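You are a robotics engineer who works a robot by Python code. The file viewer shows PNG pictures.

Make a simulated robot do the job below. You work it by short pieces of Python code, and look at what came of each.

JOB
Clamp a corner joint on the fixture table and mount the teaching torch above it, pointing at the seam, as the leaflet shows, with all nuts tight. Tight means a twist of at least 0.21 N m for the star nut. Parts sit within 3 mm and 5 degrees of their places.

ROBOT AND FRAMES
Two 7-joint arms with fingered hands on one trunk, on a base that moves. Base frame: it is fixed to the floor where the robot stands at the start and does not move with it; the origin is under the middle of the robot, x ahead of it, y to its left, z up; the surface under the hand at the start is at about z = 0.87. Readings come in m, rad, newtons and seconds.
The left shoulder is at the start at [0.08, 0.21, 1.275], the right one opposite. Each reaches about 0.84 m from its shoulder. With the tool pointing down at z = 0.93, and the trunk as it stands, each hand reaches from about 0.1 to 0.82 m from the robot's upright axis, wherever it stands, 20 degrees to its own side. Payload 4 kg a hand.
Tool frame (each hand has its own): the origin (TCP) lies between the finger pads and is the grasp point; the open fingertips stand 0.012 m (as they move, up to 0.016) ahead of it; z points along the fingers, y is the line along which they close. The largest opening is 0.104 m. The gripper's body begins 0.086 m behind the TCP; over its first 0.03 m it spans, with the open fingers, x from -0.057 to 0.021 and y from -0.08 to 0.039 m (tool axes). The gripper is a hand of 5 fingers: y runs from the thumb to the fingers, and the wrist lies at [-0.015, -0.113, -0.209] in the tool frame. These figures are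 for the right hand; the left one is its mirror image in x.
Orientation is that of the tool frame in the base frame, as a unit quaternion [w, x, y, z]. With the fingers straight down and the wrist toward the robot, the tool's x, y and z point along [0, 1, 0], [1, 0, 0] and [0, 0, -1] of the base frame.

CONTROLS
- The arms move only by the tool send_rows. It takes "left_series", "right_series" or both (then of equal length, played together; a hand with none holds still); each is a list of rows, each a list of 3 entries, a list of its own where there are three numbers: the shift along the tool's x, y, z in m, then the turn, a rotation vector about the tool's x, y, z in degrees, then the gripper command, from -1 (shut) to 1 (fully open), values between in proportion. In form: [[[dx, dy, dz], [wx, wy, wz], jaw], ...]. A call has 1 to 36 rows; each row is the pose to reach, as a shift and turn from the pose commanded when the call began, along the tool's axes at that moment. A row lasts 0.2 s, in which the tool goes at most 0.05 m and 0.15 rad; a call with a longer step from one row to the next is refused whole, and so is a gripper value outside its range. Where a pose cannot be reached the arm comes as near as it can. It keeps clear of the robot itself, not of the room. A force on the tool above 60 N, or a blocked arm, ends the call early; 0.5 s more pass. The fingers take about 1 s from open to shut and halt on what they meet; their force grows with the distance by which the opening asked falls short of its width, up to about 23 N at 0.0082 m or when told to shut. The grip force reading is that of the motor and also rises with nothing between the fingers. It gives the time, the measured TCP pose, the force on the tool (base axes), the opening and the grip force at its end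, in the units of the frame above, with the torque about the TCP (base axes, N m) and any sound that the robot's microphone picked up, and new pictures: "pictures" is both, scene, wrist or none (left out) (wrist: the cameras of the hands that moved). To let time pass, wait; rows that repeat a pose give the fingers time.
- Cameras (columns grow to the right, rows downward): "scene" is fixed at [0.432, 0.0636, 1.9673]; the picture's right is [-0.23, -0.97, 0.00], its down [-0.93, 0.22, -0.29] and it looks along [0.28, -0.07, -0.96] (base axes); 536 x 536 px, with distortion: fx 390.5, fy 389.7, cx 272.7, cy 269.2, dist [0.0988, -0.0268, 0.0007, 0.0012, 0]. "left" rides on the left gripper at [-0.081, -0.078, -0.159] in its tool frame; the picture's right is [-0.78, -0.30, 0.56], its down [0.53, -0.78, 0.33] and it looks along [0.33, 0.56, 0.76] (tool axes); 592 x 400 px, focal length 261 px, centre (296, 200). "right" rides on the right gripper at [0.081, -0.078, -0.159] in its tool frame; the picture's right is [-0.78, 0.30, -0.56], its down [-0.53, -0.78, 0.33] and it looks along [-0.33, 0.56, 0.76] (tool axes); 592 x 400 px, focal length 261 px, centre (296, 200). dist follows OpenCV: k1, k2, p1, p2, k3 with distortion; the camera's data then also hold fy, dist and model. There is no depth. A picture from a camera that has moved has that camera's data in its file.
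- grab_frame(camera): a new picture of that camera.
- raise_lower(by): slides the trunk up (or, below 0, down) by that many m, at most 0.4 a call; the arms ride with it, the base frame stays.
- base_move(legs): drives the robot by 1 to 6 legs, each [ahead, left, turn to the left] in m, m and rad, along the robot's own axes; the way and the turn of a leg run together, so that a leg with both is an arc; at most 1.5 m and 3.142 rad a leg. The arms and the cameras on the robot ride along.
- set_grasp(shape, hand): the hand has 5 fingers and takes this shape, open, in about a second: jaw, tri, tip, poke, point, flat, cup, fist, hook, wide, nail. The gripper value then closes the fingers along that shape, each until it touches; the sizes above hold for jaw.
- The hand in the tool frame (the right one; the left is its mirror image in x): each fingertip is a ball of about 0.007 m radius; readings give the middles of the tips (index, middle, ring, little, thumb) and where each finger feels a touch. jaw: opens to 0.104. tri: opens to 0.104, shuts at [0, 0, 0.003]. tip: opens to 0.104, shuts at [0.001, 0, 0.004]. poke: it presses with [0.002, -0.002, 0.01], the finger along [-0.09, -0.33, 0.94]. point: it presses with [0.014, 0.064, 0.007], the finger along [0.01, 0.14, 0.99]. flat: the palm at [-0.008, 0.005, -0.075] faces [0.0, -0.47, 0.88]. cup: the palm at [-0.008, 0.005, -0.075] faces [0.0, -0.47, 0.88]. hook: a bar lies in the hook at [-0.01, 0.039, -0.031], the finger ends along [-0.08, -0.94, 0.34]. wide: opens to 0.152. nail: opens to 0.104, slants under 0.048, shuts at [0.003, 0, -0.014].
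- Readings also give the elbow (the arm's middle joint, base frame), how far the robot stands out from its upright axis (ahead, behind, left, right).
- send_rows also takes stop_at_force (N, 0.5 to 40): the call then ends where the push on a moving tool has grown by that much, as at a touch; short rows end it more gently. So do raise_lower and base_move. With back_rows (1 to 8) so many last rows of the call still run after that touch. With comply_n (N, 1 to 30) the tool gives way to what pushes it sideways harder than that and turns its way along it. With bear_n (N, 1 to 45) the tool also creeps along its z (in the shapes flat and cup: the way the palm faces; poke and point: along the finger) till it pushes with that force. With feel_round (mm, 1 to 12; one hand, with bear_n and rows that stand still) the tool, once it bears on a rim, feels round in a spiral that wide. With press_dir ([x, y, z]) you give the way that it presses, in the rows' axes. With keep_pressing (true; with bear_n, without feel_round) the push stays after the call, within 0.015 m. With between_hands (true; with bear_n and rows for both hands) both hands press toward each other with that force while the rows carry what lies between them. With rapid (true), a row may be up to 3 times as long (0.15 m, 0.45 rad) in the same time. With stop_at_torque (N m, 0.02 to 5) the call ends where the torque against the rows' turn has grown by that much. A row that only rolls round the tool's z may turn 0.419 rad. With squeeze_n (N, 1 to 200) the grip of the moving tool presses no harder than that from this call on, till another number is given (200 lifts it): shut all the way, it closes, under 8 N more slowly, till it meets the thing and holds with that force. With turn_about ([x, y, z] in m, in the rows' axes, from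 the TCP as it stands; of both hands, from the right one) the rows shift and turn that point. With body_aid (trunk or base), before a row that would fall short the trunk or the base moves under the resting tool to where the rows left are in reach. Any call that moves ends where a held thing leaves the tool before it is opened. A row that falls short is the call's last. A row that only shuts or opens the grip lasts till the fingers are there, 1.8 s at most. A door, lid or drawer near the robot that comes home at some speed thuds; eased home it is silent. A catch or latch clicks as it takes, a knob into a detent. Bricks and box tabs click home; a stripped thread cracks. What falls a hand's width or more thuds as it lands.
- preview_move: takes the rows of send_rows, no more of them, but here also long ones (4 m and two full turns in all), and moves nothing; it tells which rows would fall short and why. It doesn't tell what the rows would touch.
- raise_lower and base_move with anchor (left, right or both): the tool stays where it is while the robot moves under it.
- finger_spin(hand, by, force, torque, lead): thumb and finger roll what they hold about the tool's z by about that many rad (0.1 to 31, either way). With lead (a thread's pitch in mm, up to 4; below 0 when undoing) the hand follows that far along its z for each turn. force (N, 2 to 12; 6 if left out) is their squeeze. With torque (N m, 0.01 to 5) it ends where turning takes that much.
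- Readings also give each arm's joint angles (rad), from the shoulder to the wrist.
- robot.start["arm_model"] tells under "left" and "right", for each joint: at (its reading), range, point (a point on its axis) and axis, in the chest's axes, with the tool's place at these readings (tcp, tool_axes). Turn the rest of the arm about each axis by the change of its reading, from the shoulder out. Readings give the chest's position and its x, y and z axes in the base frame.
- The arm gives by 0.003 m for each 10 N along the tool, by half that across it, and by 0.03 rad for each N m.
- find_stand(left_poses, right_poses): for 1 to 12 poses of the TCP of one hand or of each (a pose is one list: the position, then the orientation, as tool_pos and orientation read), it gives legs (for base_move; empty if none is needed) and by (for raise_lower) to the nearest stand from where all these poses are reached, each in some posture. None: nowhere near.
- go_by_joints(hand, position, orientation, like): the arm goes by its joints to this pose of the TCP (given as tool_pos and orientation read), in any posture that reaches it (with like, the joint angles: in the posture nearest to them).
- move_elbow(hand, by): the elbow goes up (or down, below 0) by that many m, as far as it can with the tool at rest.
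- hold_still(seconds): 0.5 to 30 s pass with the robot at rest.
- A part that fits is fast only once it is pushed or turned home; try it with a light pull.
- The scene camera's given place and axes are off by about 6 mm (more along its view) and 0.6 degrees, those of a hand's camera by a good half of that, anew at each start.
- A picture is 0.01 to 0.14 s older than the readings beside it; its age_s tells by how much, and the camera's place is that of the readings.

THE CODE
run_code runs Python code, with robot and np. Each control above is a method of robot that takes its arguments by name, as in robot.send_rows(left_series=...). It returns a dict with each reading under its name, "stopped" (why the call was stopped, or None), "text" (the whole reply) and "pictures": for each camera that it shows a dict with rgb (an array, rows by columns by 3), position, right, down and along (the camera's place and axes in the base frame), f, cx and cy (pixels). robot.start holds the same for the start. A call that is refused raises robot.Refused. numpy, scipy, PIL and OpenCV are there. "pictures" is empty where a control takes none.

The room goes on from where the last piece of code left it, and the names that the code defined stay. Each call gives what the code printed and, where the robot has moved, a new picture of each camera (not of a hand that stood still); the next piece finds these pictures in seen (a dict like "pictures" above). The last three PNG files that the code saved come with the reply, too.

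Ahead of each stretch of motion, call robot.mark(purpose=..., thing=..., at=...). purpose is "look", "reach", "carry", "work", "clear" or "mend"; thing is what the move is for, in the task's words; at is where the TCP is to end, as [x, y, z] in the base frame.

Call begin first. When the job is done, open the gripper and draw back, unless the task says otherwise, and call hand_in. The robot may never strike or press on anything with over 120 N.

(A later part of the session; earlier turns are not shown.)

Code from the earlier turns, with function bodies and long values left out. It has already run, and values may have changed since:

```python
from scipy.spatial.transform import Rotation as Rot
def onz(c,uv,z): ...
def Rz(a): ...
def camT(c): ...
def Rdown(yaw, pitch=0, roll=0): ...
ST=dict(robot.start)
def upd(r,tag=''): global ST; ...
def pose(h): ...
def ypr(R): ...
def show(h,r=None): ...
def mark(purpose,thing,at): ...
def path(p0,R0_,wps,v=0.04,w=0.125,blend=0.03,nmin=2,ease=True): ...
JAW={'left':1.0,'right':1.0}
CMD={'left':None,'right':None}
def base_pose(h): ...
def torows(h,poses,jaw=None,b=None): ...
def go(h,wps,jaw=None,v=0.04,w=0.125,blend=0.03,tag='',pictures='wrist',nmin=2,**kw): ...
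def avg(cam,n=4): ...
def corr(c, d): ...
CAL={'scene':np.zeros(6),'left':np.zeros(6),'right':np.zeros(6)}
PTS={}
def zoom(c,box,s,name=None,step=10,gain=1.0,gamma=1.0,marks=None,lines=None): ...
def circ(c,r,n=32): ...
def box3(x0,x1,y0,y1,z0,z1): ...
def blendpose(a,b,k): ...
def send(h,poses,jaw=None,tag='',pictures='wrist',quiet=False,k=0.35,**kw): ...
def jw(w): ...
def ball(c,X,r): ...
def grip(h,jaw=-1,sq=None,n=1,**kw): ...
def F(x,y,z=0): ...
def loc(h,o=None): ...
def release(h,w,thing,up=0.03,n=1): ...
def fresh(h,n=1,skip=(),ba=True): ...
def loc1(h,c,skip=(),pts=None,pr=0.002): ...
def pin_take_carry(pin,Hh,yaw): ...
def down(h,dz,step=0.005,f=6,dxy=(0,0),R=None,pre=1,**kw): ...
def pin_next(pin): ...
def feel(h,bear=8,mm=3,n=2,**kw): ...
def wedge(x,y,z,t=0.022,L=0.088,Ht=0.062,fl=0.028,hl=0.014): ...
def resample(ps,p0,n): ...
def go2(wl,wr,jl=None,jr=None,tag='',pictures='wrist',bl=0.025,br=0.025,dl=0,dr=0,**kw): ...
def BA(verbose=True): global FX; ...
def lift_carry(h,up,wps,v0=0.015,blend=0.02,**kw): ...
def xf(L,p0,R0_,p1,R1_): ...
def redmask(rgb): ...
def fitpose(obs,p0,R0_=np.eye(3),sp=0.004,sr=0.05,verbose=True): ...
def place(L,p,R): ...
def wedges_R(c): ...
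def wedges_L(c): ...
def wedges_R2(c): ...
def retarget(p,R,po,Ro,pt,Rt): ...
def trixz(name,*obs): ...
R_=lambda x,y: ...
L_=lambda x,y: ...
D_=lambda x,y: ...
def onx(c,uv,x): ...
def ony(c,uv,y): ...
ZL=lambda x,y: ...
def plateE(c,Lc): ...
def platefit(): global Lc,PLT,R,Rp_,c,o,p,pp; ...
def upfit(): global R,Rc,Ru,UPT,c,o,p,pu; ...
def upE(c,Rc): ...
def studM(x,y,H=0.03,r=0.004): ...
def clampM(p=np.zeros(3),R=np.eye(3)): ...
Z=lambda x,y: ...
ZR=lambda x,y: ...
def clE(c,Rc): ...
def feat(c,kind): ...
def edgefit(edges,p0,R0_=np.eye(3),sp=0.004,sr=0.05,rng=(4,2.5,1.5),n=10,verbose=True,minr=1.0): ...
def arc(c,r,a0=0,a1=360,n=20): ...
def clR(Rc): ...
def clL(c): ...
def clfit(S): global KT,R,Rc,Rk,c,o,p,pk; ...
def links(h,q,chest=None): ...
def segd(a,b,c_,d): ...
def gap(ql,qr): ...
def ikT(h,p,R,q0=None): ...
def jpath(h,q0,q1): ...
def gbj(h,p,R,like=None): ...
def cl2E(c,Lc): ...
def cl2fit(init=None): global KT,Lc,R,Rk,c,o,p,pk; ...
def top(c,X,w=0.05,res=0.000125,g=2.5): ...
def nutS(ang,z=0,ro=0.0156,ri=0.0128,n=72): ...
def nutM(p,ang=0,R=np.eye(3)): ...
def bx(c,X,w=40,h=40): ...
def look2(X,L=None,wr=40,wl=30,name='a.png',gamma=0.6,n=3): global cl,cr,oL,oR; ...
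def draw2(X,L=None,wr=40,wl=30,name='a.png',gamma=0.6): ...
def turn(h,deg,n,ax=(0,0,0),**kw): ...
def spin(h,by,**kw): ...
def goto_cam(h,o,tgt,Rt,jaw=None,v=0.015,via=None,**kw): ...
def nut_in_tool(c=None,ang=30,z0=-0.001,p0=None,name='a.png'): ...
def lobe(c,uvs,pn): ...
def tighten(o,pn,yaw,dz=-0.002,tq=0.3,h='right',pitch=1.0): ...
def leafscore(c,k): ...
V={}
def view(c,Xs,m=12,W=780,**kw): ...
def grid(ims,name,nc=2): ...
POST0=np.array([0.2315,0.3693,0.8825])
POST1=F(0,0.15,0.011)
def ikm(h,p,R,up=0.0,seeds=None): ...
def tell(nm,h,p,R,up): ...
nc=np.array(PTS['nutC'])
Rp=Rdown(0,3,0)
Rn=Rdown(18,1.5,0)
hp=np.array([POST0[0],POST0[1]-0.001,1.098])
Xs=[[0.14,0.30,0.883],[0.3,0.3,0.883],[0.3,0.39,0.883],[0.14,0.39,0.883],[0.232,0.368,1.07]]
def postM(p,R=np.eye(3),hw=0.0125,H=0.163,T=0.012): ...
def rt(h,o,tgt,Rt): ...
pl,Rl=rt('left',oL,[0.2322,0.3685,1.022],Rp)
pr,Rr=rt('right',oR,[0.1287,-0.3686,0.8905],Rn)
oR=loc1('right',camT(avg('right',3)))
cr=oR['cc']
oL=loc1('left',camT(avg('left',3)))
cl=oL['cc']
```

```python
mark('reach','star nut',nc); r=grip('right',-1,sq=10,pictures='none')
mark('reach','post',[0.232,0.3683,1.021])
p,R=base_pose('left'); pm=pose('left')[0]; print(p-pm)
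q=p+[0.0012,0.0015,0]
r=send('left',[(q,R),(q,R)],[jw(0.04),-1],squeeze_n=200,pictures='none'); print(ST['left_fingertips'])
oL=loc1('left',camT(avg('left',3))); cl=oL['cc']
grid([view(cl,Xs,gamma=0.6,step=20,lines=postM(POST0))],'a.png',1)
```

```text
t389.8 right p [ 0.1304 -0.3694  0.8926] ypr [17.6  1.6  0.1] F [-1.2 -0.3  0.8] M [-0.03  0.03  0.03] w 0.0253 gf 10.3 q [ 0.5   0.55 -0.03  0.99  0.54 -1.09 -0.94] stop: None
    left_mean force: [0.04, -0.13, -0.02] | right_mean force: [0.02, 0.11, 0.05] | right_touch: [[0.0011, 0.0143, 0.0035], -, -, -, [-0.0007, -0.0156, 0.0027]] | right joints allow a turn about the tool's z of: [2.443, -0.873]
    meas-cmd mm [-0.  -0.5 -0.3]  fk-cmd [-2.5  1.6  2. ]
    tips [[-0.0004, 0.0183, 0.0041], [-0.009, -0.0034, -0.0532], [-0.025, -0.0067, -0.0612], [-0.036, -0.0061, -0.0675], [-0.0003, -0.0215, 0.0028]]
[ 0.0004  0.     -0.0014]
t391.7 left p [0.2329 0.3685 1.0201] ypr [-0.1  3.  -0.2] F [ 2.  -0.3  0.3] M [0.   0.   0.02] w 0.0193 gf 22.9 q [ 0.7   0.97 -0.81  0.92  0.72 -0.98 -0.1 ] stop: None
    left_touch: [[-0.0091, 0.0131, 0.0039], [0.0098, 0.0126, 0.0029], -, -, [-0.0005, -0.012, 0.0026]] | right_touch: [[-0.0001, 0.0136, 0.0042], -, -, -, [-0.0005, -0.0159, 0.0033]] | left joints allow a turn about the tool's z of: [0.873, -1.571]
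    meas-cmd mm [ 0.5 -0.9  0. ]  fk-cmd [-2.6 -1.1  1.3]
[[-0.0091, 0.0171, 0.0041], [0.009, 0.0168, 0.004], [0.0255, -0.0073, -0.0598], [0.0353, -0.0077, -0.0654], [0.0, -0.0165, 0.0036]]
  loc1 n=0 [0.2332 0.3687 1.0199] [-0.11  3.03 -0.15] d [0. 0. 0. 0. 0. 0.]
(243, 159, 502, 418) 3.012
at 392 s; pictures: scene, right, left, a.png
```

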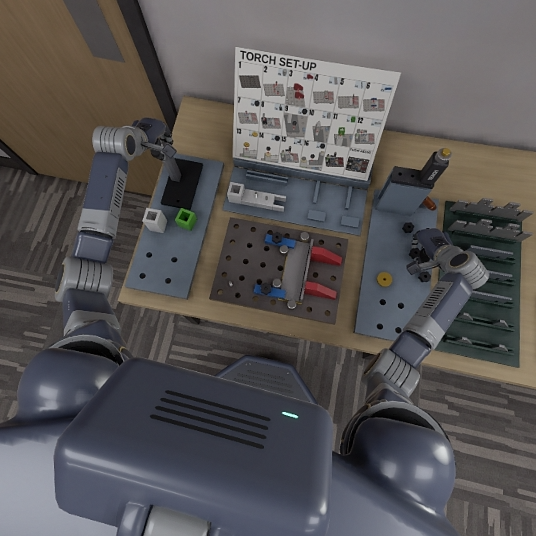

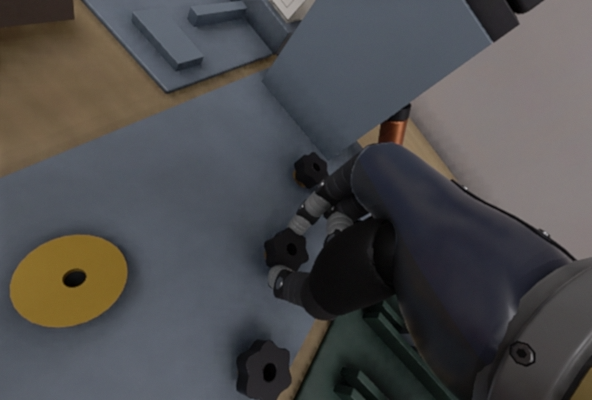

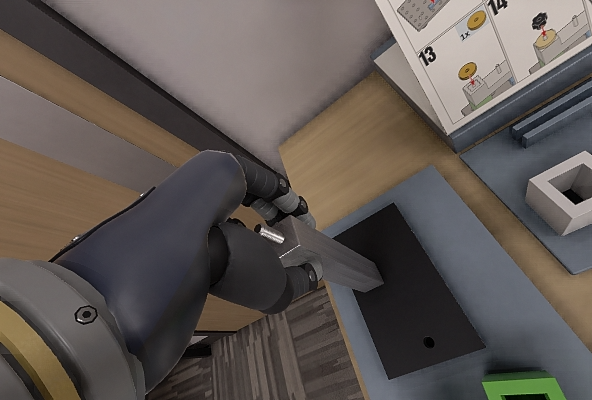

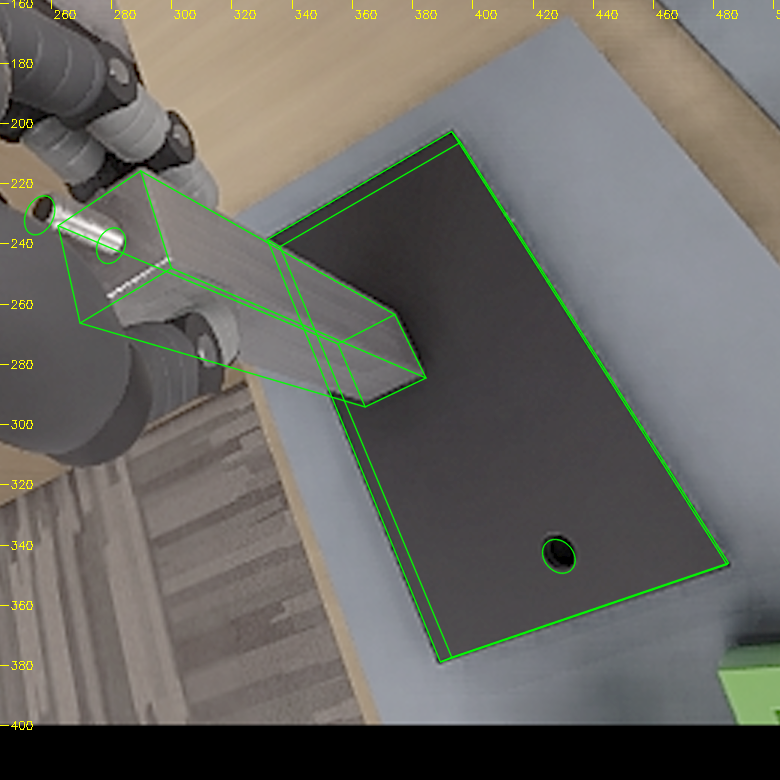

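```python
def run2(pl,pr,jl=None,jr=None,tag='',pictures='wrist',**kw):
    n=max(len(pl),len(pr)); pl=pl+[pl[-1]]*(n-len(pl)) if kw.pop('padl',False) else resample(pl,None,n); pr=pr+[pr[-1]]*(n-len(pr)) if kw.pop('padr',False) else resample(pr,None,n)
    rl=torows('left',pl,jl); rr=torows('right',pr,jr)
    r=upd(robot.send_rows(left_series=rl,right_series=rr,pictures=pictures,**kw),tag)
    for h,ps,rows in (('left',pl,rl),('right',pr,rr)):
        JAW[h]=rows[-1][2]; m=pose(h); d=m[0]-ps[-1][0]
        free=r['stopped'] is None and np.linalg.norm(d)<0.006
        CMD[h]=blendpose(ps[-1],m,0.35) if free else m
        show(h); print('    meas-cmd mm',np.round(d*1000,1))
    return r
def liftpath(h,up,wps,v0=0.015,blend=0.02,**kw):
    p,R=base_pose(h); ps=path(p,R,[(p+[0,0,up],R)],v=v0,nmin=3)
    return ps[:-1]+path(*ps[-2],wps,blend=blend,**kw)
p,R=base_pose('left'); GP=(POST0-oL['pose'][0])@oL['pose'][1]; GR=oL['pose'][1].T.copy()
mark('carry','post',[POST1[0],POST1[1],1.055])
pl=path(p,R,[(p+[0,0,0.105],R)],v=0.012)
Ro=Rdown(68,1.5,0)
pr=liftpath('right',0.025,[(np.array([0.115,-0.34,1.0]),Rdown(24,1.5,0)),(np.array([0.0,-0.06,1.02]),Ro)])
print(len(pl),len(pr))
r=run2(pl,pr)
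oR=loc1('right',camT(avg('right',3))); cr=oR['cc']; oL=loc1('left',camT(avg('left',3))); cl=oL['cc']
def held(o,GP,GR): return o['pose'][0]+o['pose'][1]@GP, o['pose'][1]@GR
pp,Rpp=held(oL,GP,GR); Xs=[a[0] for a in postM(pp,Rpp)]
grid([view(cl,Xs,gamma=0.6,step=20,lines=postM(pp,Rpp)),view(cr,Xs,gamma=0.6,step=20,lines=postM(pp,Rpp))],'a.png')
```

```text
11 15
t395.7 left p [0.2323 0.3687 1.1253] ypr [-0.1  3.  -0.2] F [-0.6 -0.8 -7.5] M [0.05 0.   0.01] w 0.0176 gf 23.5 q [ 0.72  1.13 -0.77  1.04  0.75 -1.22 -0.02] stop: None
    left_touch: [[-0.0093, 0.0121, 0.0041], [0.0092, 0.0118, 0.0033], -, -, [-0.0013, -0.0126, 0.0035]] | right_touch: [[0.0002, 0.0137, 0.0041], -, -, -, [-0.0008, -0.0159, 0.0027]] | left joints allow a turn about the tool's z of: [0.873, -1.745] | right joints allow a turn about the tool's z of: [2.094, -2.793]
    meas-cmd mm [-0.2 -0.4  0.2]
t395.7 right p [-0.002  -0.0609  1.0172] ypr [68.   1.2  0. ] F [0.3 0.8 0.4] M [ 0.01 -0.02 -0.03] w 0.0235 gf 10.7 q [ 0.14  0.35 -0.31  1.73  0.66 -1.64 -0.83] stop: None
    left_touch: [[-0.0093, 0.0121, 0.0041], [0.0092, 0.0118, 0.0033], -, -, [-0.0013, -0.0126, 0.0035]] | right_touch: [[0.0002, 0.0137, 0.0041], -, -, -, [-0.0008, -0.0159, 0.0027]] | left joints allow a turn about the tool's z of: [0.873, -1.745] | right joints allow a turn about the tool's z of: [2.094, -2.793]
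    meas-cmd mm [-2.  -0.9 -2.8]
  loc1 n=16 [-0.0018 -0.0593  1.016 ] [67.99  1.24  0.12] d [ 0.6 -1.6  1.3  0.4 -0.8 -0.1]
  loc1 n=0 [0.2314 0.3686 1.1263] [-0.13  3.07 -0.06] d [0. 0. 0. 0. 0. 0.]
(242, 164, 495, 417) 3.083
(326, -74, 499, 99) 4.509
at 396 s; pictures: scene, right, left, a.png
```

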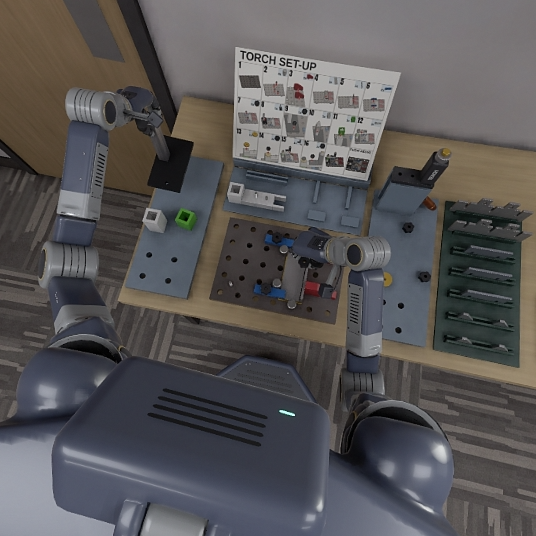

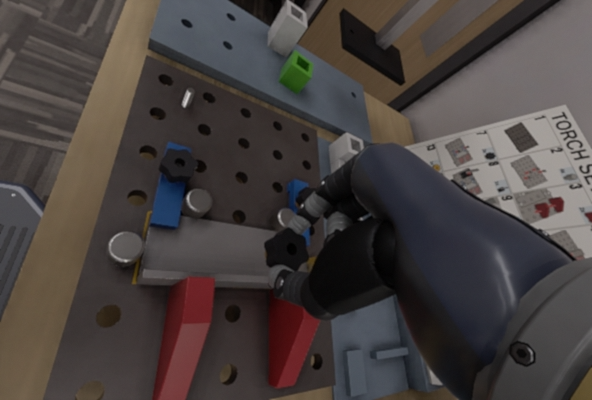

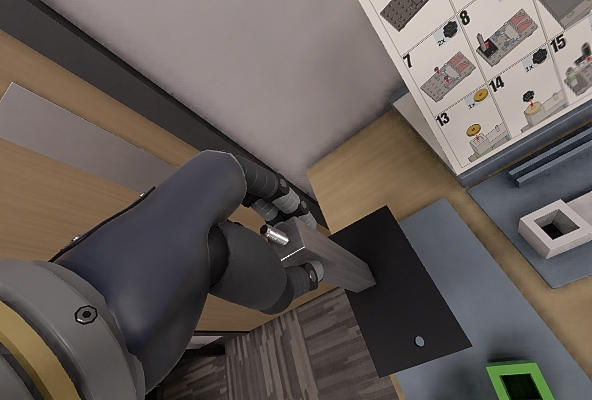

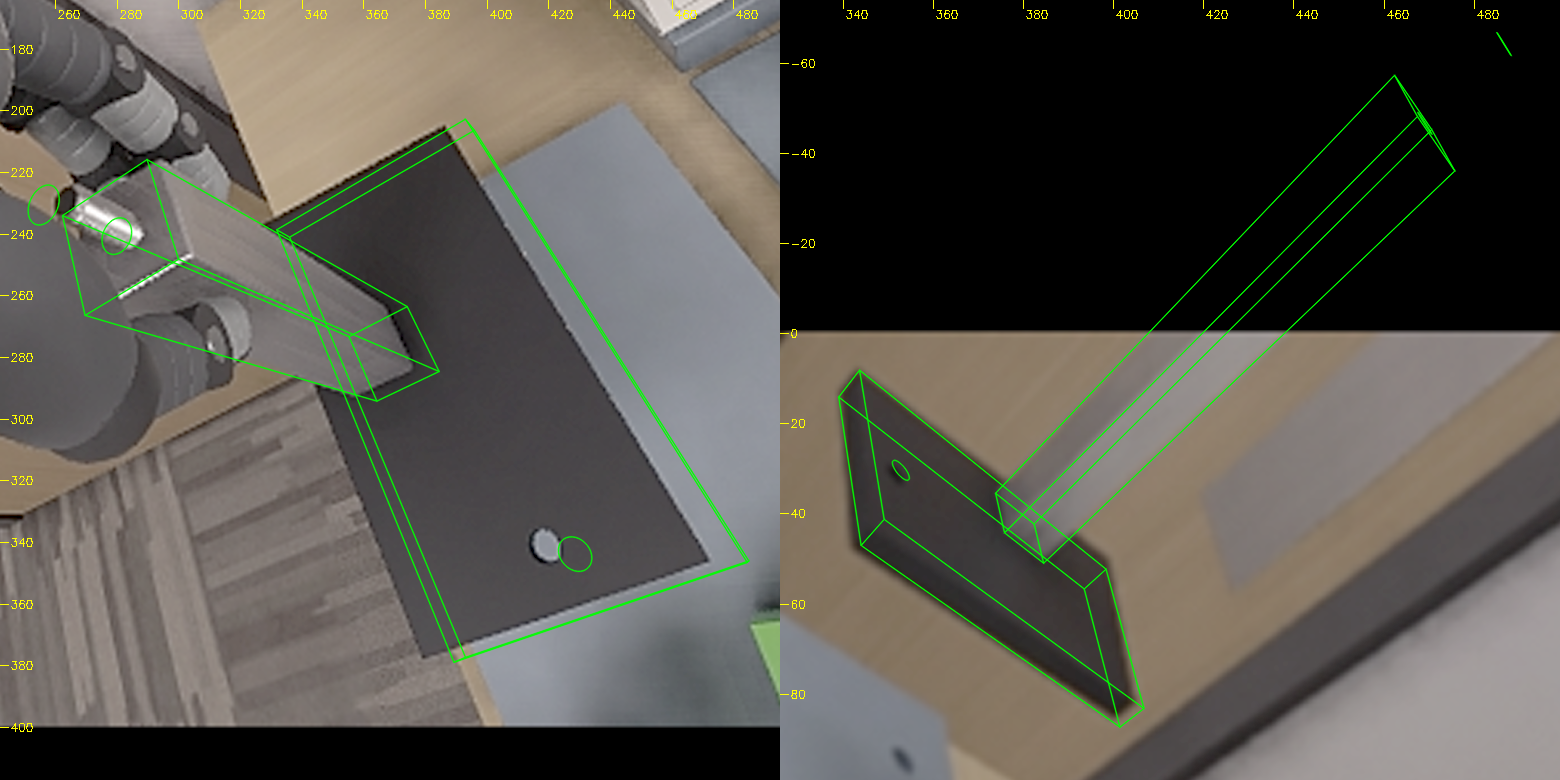

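```python
def postE(c,which):
    x0,x1,y0,y1=-0.090,0.066,-0.065,0.023; hw=0.0122;H=0.163
    E={'bx0':([x0,y0,0],[x0,y1,0]),'bx1':([x1,y0,0],[x1,y1,0]),'by0':([x0,y0,0],[x1,y0,0]),'by1':([x0,y1,0],[-0.03,y1,0]),'by1f':([0.035,y1,0],[x1,y1,0]),
       'lx0':([x0,y0,-0.012],[x0,y1,-0.012]),'ly0':([x0,y0,-0.012],[x1,y0,-0.012]),'hole':(circ([-0.075,-0.025,0],0.0045),None),
       'v+-':([hw,-hw,0.01],[hw,-hw,0.09]),'v-+':([-hw,hw,0.01],[-hw,hw,0.09]),'v--':([-hw,-hw,0.01],[-hw,-hw,0.09]),'vh+-':([hw,-hw,0.01],[hw,-hw,0.16]),
       't-y':([-hw,-hw,H],[hw,-hw,H]),'t-x':([-hw,-hw,H],[-hw,0.004,H]),'r-y':([-hw,-hw,0],[hw,-hw,0]),'r-x':([-hw,-hw,0],[-hw,hw,0])}
    return [(c,'gray',)+E[k] for k in which.split()]
p0,R0=fitpose([(cl,(-0.075,-0.025,0),(419,341)),(cl,(-0.09,-0.065,0),(472,346)),(cl,(0.066,-0.065,0),(386.5,205)),(cl,(-0.09,0.023,0),(379,378)),(cl,(-0.0122,-0.0122,0.163),(304.5,247))],pp,Rpp,sp=0.02,sr=0.2)
pp,Rpp=edgefit(postE(cl,'bx0 bx1 by0 by1 hole vh+- r-y r-x')+postE(cr,'ly0 by1 by1f bx1 v+- v-+'),p0,R0,sp=0.01)
grid([view(cl,Xs,gamma=0.6,step=20,lines=postM(pp,Rpp)),view(cr,Xs[:16],gamma=0.6,step=20,lines=postM(pp,Rpp))],'a.png')
print(onz(cr,(353.5,94.8),0.871)-POST0)
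cs=corr(camT(avg('scene',4)),CAL['scene']); zoom(cs,(140,130,240,250),8,gamma=0.6,name='b.png');
```

```text
fit [0.2331 0.3773 0.9895] rot deg [ 4.01 -1.47 -0.26] res [-0.4  1.8 -0.1 -0.5 -0.1 -0.4  0.6 -0.9  0.  -0.1]
edgefit [0.2346 0.3774 0.9871] rot deg [ 3.45 -1.33 -0.08] sd [0.1 0.1 0.2] [0.1 0.2 0.1] res [0, (10, -0.1), (10, 0.1), 0, (23, 0.3), (10, -0.2), (10, -0.0), (10, -0.2), (10, 0.5), (10, -0.2), (10, 0.1), (10, 0.4), (10, 0.2), (8, 0.0)]
(242, 164, 495, 417) 3.083
(326, -74, 499, 99) 4.509
[ 0.0496 -0.0012 -0.0115]
at 396 s; pictures: a.png, b.png
```

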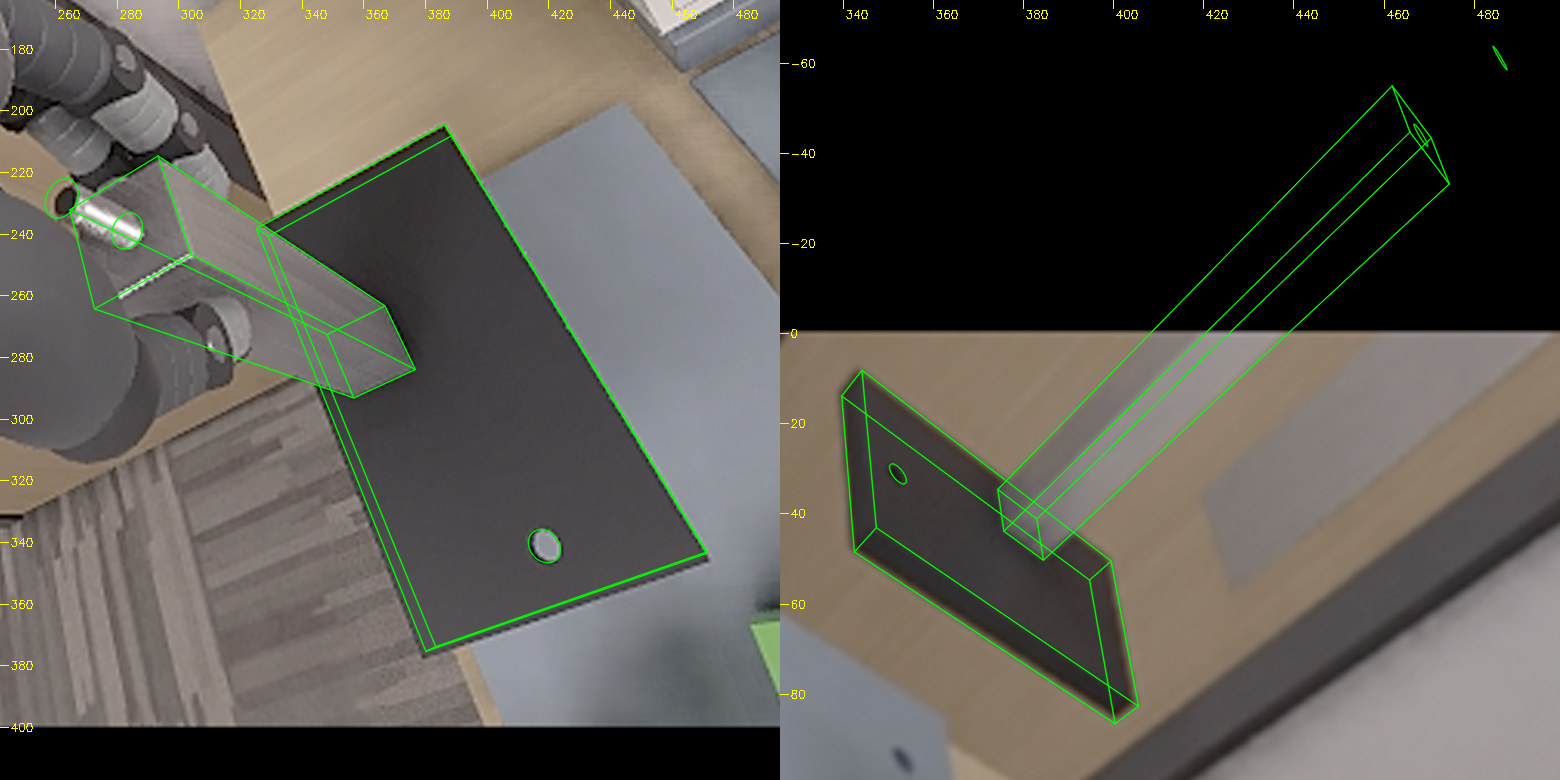

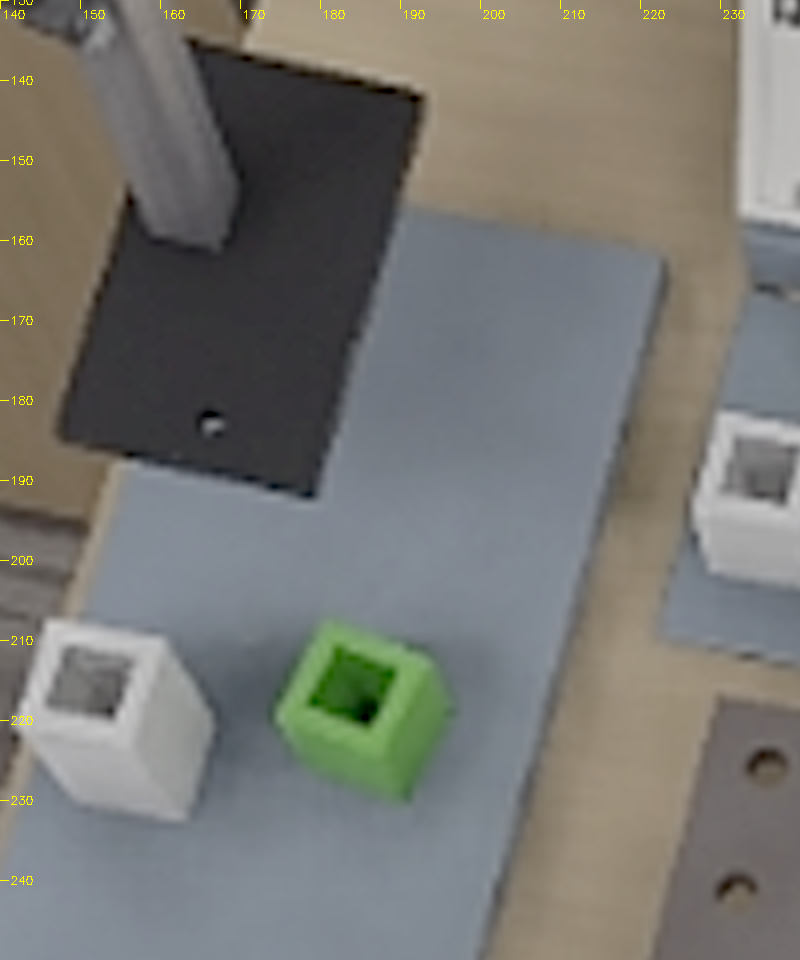

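```python
pp,Rpp=edgefit(postE(cl,'bx0 bx1 by0 by1 hole vh+- r-y r-x t-y'),p0,R0,sp=0.01)
# hand lean: 1.7 times the post's tilt (the grip gives)
rv=Rot.from_matrix(Rpp).as_rotvec(); Rc=Rot.from_rotvec(-rv*[1.6,1.6,1]).as_matrix()
pc,Rcam=oL['pose']; p,R=base_pose('left')
tcp_in_post=Rpp.T@(pc-pp); print(tcp_in_post)
tg=POST1+[0,0,0.001+0.04]+tcp_in_post
q=tg+(p-pc); Rq=Rc@R; print(q,ypr(Rq))
print(gap(ikT('left',q,Rq)[0],np.array(ST['right_joint angles'])))
r=go('left',[(np.array([q[0]+0.03,q[1]+0.03,p[2]]),Rq),(q+[0,0,0.012],Rq),(q,Rq)],v=0.028,blend=0.02)
oR=loc1('right',camT(avg('right',3))); cr=oR['cc']; oL=loc1('left',camT(avg('left',3))); cl=oL['cc']
pp=oL['pose'][0]-tcp_in_post; Rpp=np.eye(3); Xs=[a[0] for a in postM(pp,Rpp)]
grid([view(cl,Xs,gamma=0.6,step=20,lines=postM(pp,Rpp)),view(cr,Xs,gamma=0.6,step=20,lines=postM(pp,Rpp))],'a.png')
```

```text
edgefit [0.2333 0.377  0.9911] rot deg [ 3.92 -0.73 -0.12] sd [0.2 0.2 0.5] [0.1 0.3 0.2] res [(7, 0.7), (10, 0.2), (10, 0.2), (10, 0.5), (20, -0.1), (8, 0.3), (10, -0.6), (10, -0.3), (8, -0.1)]
[-0.0001  0.0009  0.1355]
[0.0031 0.1511 1.0928] [ 0.3116  1.8339 -6.4599]
[(np.float64(0.139), 'fing', 'fing'), (np.float64(0.143), 'fing', 'hand'), (np.float64(0.163), 'cam', 'cam')]
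t399.6 left p [0.0039 0.1506 1.094 ] ypr [ 0.6  1.7 -6.4] F [ 0.5 -0.6 -8.1] M [ 0.05 -0.06  0.01] w 0.018 gf 23.1 q [ 0.89  0.53 -1.14  2.13  0.32 -1.64  0.57] stop: None
    left_touch: [[-0.0086, 0.0137, 0.004], [0.0076, 0.0122, 0.0035], -, -, [-0.0009, -0.0119, 0.0021]] | right_touch: [[0.0, 0.0138, 0.0047], -, -, -, [-0.0018, -0.0156, 0.0028]] | left joints allow a turn about the tool's z of: [3.84, -0.524]
    meas-cmd mm [ 0.8 -0.5  1.2]  fk-cmd [-3.1  1.1  2.2]
  loc1 n=11 [-0.0021 -0.06    1.0162] [67.97  1.19  0.1 ] d [ 0.1 -1.   0.7 -0.   0.2  0.1]
  loc1 n=8 [0.0037 0.1516 1.0936] [ 0.63  1.7  -6.36] d [-1.5  0.1  0.5  0.6  0.6  0.4]
(249, 179, 475, 405) 3.451
(151, -104, 420, 165) 2.9
at 400 s; pictures: scene, left, a.png
```

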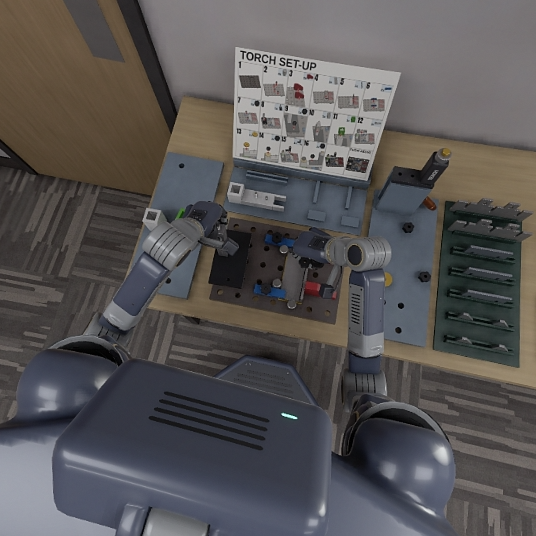

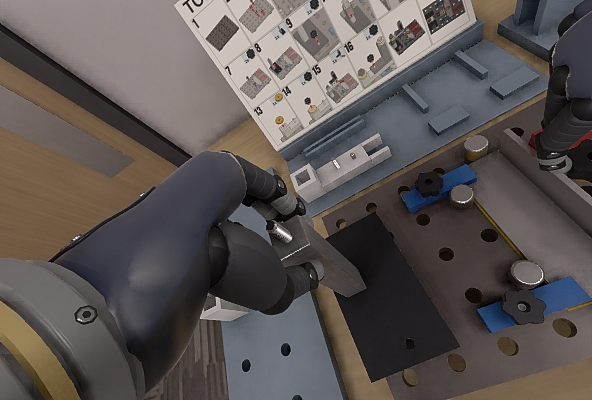

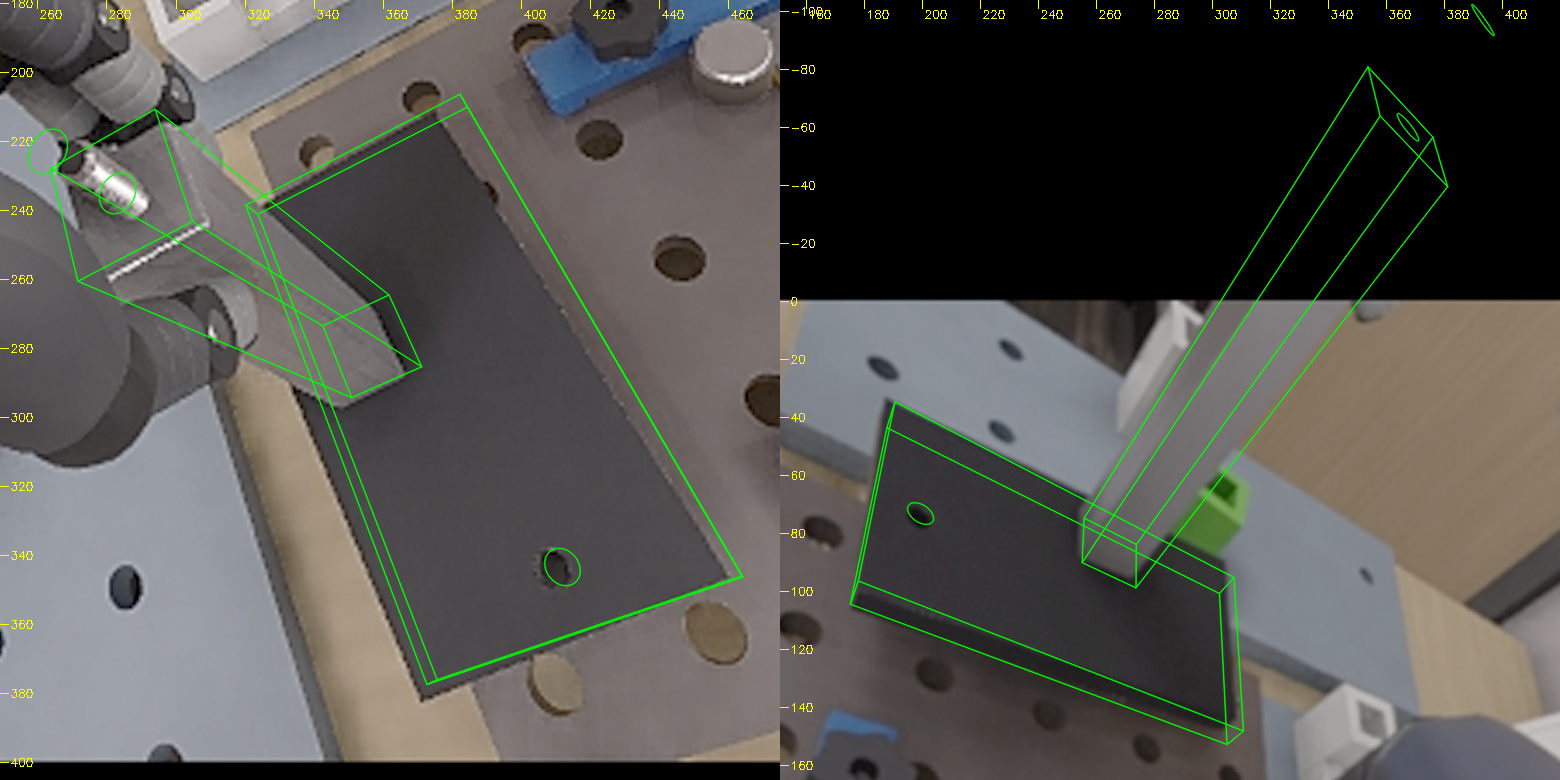

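```python
p0,R0=fitpose([(cl,(-0.075,-0.025,0),(409.5,343)),(cl,(-0.091,-0.065,0),(460.5,346.5)),(cl,(0.066,-0.065,0),(375,211.5)),(cl,(-0.091,0.023,0),(371,382)),(cl,(-0.0122,-0.0122,0.163),(309,244)),
 (cr,(-0.075,-0.025,0),(198.5,72)),(cr,(-0.091,0.023,0),(188,34)),(cr,(-0.0122,-0.0122,0),(254,88.5)),(cr,(0.0122,-0.0122,0),(272,97))],pp,Rpp,sp=0.02,sr=0.2)
def postE(c,which,x0=-0.0912):
    x1,y0,y1=0.066,-0.065,0.023; hw=0.0122;H=0.163
    E={'bx0':([x0,y0,0],[x0,y1,0]),'bx1':([x1,y0,0],[x1,y1,0]),'by0':([x0,y0,0],[x1,y0,0]),'by1':([x0,y1,0],[-0.03,y1,0]),'by1f':([0.035,y1,0],[x1,y1,0]),
       'lx0':([x0,y0,-0.012],[x0,y1,-0.012]),'ly0':([x0,y0,-0.012],[x1,y0,-0.012]),'hole':(circ([-0.075,-0.025,0],0.0045),None),
       'v+-':([hw,-hw,0.01],[hw,-hw,0.09]),'v-+':([-hw,hw,0.01],[-hw,hw,0.09]),'v--':([-hw,-hw,0.01],[-hw,-hw,0.09]),'vh+-':([hw,-hw,0.01],[hw,-hw,0.16]),
       't-y':([-hw,-hw,H],[hw,-hw,H]),'t-x':([-hw,-hw,H],[-hw,0.004,H]),'r-y':([-hw,-hw,0],[hw,-hw,0]),'r-x':([-hw,-hw,0],[-hw,hw,0])}
    return [(c,'gray',)+E[k] for k in which.split()]
def fitpost(p0,R0,rng=(3,2.5,2)):
    global pp,Rpp
    pp,Rpp=edgefit(postE(cl,'bx0 bx1 by0 by1 hole vh+- r-y r-x')+postE(cr,'ly0 bx0 by1 bx1 v+- v-+ hole r-y'),p0,R0,sp=0.01,rng=rng)
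    print('hole-stud',np.round((pp+Rpp@[-0.075,-0.025,-0.012]-F(-0.075,0.125,0.025))*1000,1),'peg-hole',np.round((pp+Rpp@[0.05,0,-0.012]-F(0.05,0.15,0))*1000,1),'tilt',np.round(Rot.from_matrix(Rpp).as_rotvec(degrees=True),1))
    L=postM(pp,Rpp)+[circ(F(-0.075,0.125,0.025),0.004)]; Xs=[a[0] for a in postM(pp,Rpp)]; Xb=[pp+Rpp@a for a in ([-0.09,-0.065,0],[0.066,-0.065,0],[0.066,0.023,0],[-0.09,0.023,0])]
    grid([view(cl,Xs,gamma=0.6,step=20,lines=L),view(cr,Xb,gamma=0.6,step=20,lines=L)],'a.png')
fitpost(p0,R0)
```

```text
fit [0.003  0.1573 0.9545] rot deg [2.57 0.11 2.27] res [-0.7  1.2 -0.5 -0.4  0.9 -0.8  0.7 -0.9 -0.2 -0.2  0.2  1.6 -0.4 -0.9 -0.4 -0.4 -0.5 -1. ]
edgefit [0.0028 0.1577 0.9548] rot deg [ 3.03 -0.17  2.75] sd [0.1 0.1 0.2] [0.1 0.1 0.1] res [(10, 0.4), (10, -0.2), (9, 0.3), (10, 1.4), (33, 0.3), (9, 0.0), (10, -0.2), (10, -0.4), (10, 0.4), (10, 0.6), (10, 0.1), (10, 0.3), (9, -0.2), (7, -0.4), (33, 0.4), (10, 0.2)]
hole-stud [2.  4.9 9.7] peg-hole [ 0.6 10.9 36.6] tilt [ 3.  -0.2  2.8]
(256, 189, 470, 403) 3.645
(166, 12, 319, 165) 5.098
at 400 s; pictures: a.png
```

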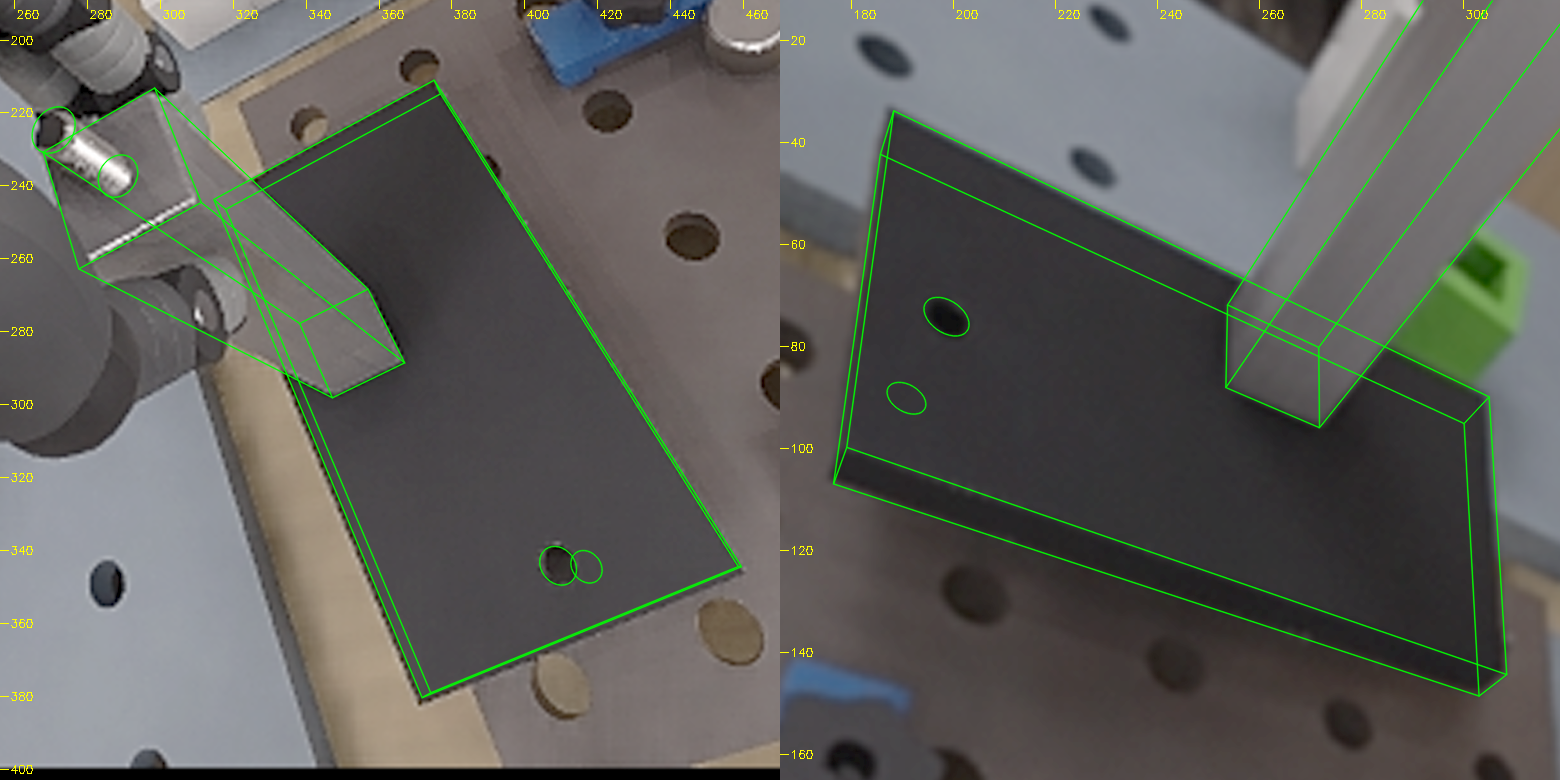

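```python
def post_fix(hz,L=0.012):
    a=pp+Rpp@[-0.075,-0.025,-0.012]; b=pp+Rpp@[0.05,0,-0.012-L]
    A=F(-0.075,0.125,0.025+hz); B=F(0.05,0.15,0)
    dy=np.arctan2(*(B-A)[1::-1])-np.arctan2(*(b-a)[1::-1]); D=Rz(dy)
    p,R=base_pose('left'); pc=oL['pose'][0]
    print('dyaw',np.degrees(dy),'dp',(A+D@(pc-a))-pc)
    return p+(A+D@(pc-a))-pc, D@R
q,Rq=post_fix(0.0035)
r=go('left',[(q,Rq)],v=0.004,w=0.03,nmin=4,pictures='none')
pc0=oL['pose'][0]
oR=loc1('right',camT(avg('right',3))); cr=oR['cc']; oL=loc1('left',camT(avg('left',3))); cl=oL['cc']
Rg=Rz(np.radians(-2.7))@Rpp
fitpost(F(-0.075,0.125,0.0285)-Rg@[-0.075,-0.025,-0.012],Rg,rng=(4,3,2))
```

```text
dyaw -3.0744281487836007 dp [-0.0009 -0.0089 -0.0062]
t400.9 left p [0.0021 0.1422 1.0891] ypr [-2.7  1.8 -6.5] F [-0.4 -0.5 -7.9] M [ 0.03 -0.06  0.  ] w 0.0179 gf 22.7 q [ 0.89  0.52 -1.16  2.13  0.34 -1.61  0.52] stop: None
    left_touch: [[-0.0093, 0.0121, 0.0039], [0.0078, 0.0127, 0.003], -, -, [0.0007, -0.0122, 0.003]] | right_touch: [[0.0007, 0.0144, 0.0041], -, -, -, [-0.0005, -0.0156, 0.0024]] | left joints allow a turn about the tool's z of: [3.84, -0.524]
    meas-cmd mm [-0.3  0.2  2.1]  fk-cmd [-3.9 -0.1  2.5]
  loc1 n=11 [-0.0022 -0.0601  1.0162] [67.99  1.21  0.11] d [ 0.1 -1.   0.6 -0.5  0.3  0.2]
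  loc1 n=7 [0.0023 0.1417 1.0878] [-2.63  1.66 -6.46] d [-0.7 -0.6  0.8 -0.1  0.8  0.5]
edgefit [0.003  0.1479 0.9488] rot deg [ 2.96 -0.69 -2.18] sd [0.2 0.2 0.3] [0.2 0.2 0.2] res [(4, 0.1), (8, 0.1), (6, 0.1), 0, (9, 0.4), (10, -0.0), (10, 0.3), (10, -0.1), (7, 0.2), (4, -0.2), (2, 0.7), (6, 0.7), (9, 0.8), (9, -0.7), (8, 0.4), (10, 0.5)]
hole-stud [0.1 1.6 3.3] peg-hole [ 0.9 -3.1 31. ] tilt [ 3.  -0.7 -2.2]
(256, 190, 467, 401) 3.697
(159, 19, 316, 176) 4.968
at 401 s; pictures: scene, left, a.png
```

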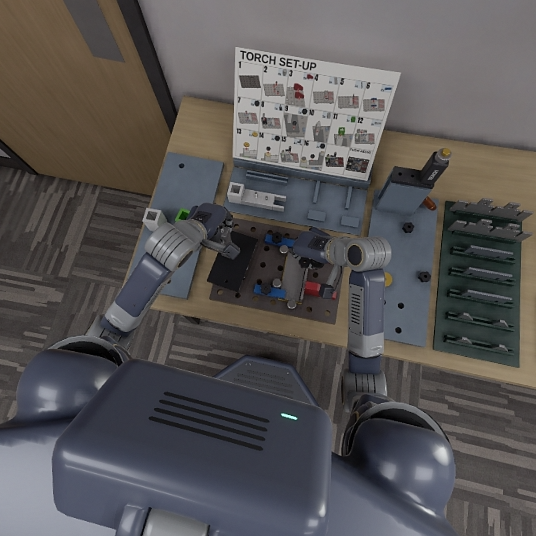

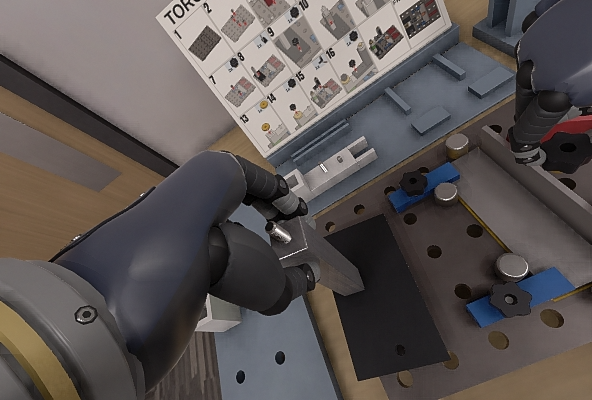

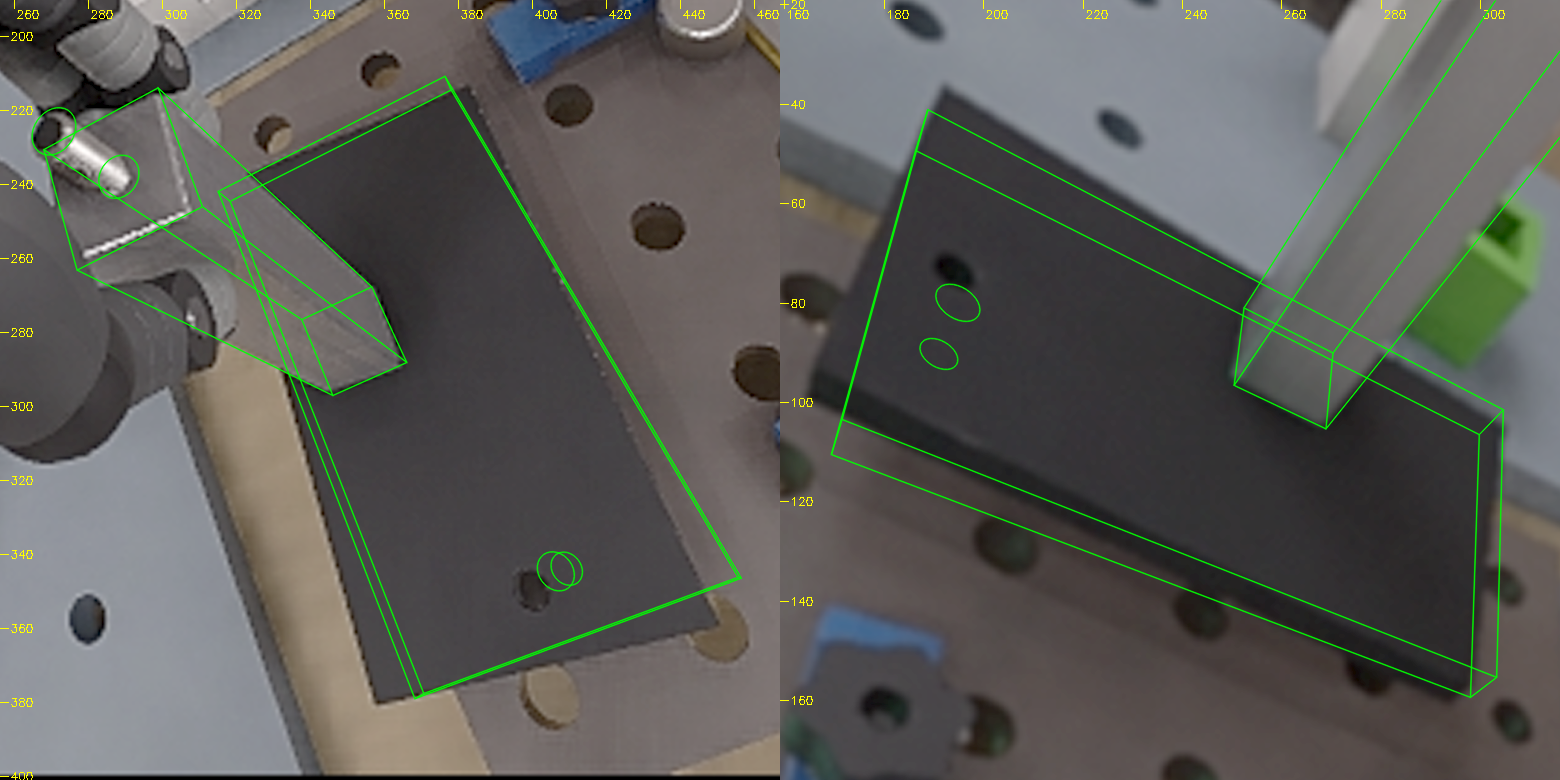

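```python
p0,R0=fitpose([(cl,(-0.075,-0.025,0),(400,349.5)),(cl,(-0.091,-0.065,0),(450,359)),(cl,(0.066,-0.065,0),(383,213.5)),(cl,(-0.091,0.023,0),(358,380.5)),
 (cr,(-0.075,-0.025,0),(194,73.5)),(cr,(-0.091,0.023,0),(192,36.5)),(cr,(-0.0122,-0.0122,0),(250.5,96))],pp,Rpp,sp=0.02,sr=0.3)
fitpost(p0,R0)
for i in range(3):
    g=robot.grab_frame(camera='left'); print(g['t'],g['left_fingertips'][:2],g['left_fingertips'][4],np.abs(g['pictures']['left']['rgb'].astype(float)-cl['rgb'])[200:390,330:470].mean())
```

```text
fit [0.0031 0.1487 0.9476] rot deg [ 3.26 -0.11 -7.93] res [-0.7  0.2  0.2 -0.4  0.2 -0.1  0.4 -0.6  0.1  0.1 -0.  -0.2 -1.  -0.6]
edgefit [0.0029 0.1486 0.9488] rot deg [ 2.87 -0.35 -7.67] sd [0.1 0.1 0.2] [0.1 0.1 0.1] res [(10, 0.4), (10, 0.1), (10, 0.2), (10, 1.5), (33, 0.3), (10, -0.0), (10, -0.2), (10, -0.4), (9, 0.5), (10, 0.1), (10, 0.1), (10, 0.4), (10, -0.3), (9, -0.1), (33, 0.3), (10, 0.1)]
hole-stud [-1.8  9.5  3.9] peg-hole [ 0.4 -7.3 30.5] tilt [ 2.9 -0.3 -7.7]
(255, 193, 461, 399) 3.786
(155, 15, 317, 177) 4.815
Traceback (most recent call last):
  File "code135", line 5, in <module>
    g=robot.grab_frame(camera='left'); print(g['t'],g['left_fingertips'][:2],g['left_fingertips'][4],np.abs(g['pictures']['left']['rgb'].astype(float)-cl['rgb'])[200:390,330:470].mean())
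                                             ~^^^^^
KeyError: 't'
at 401 s; pictures: a.png
```

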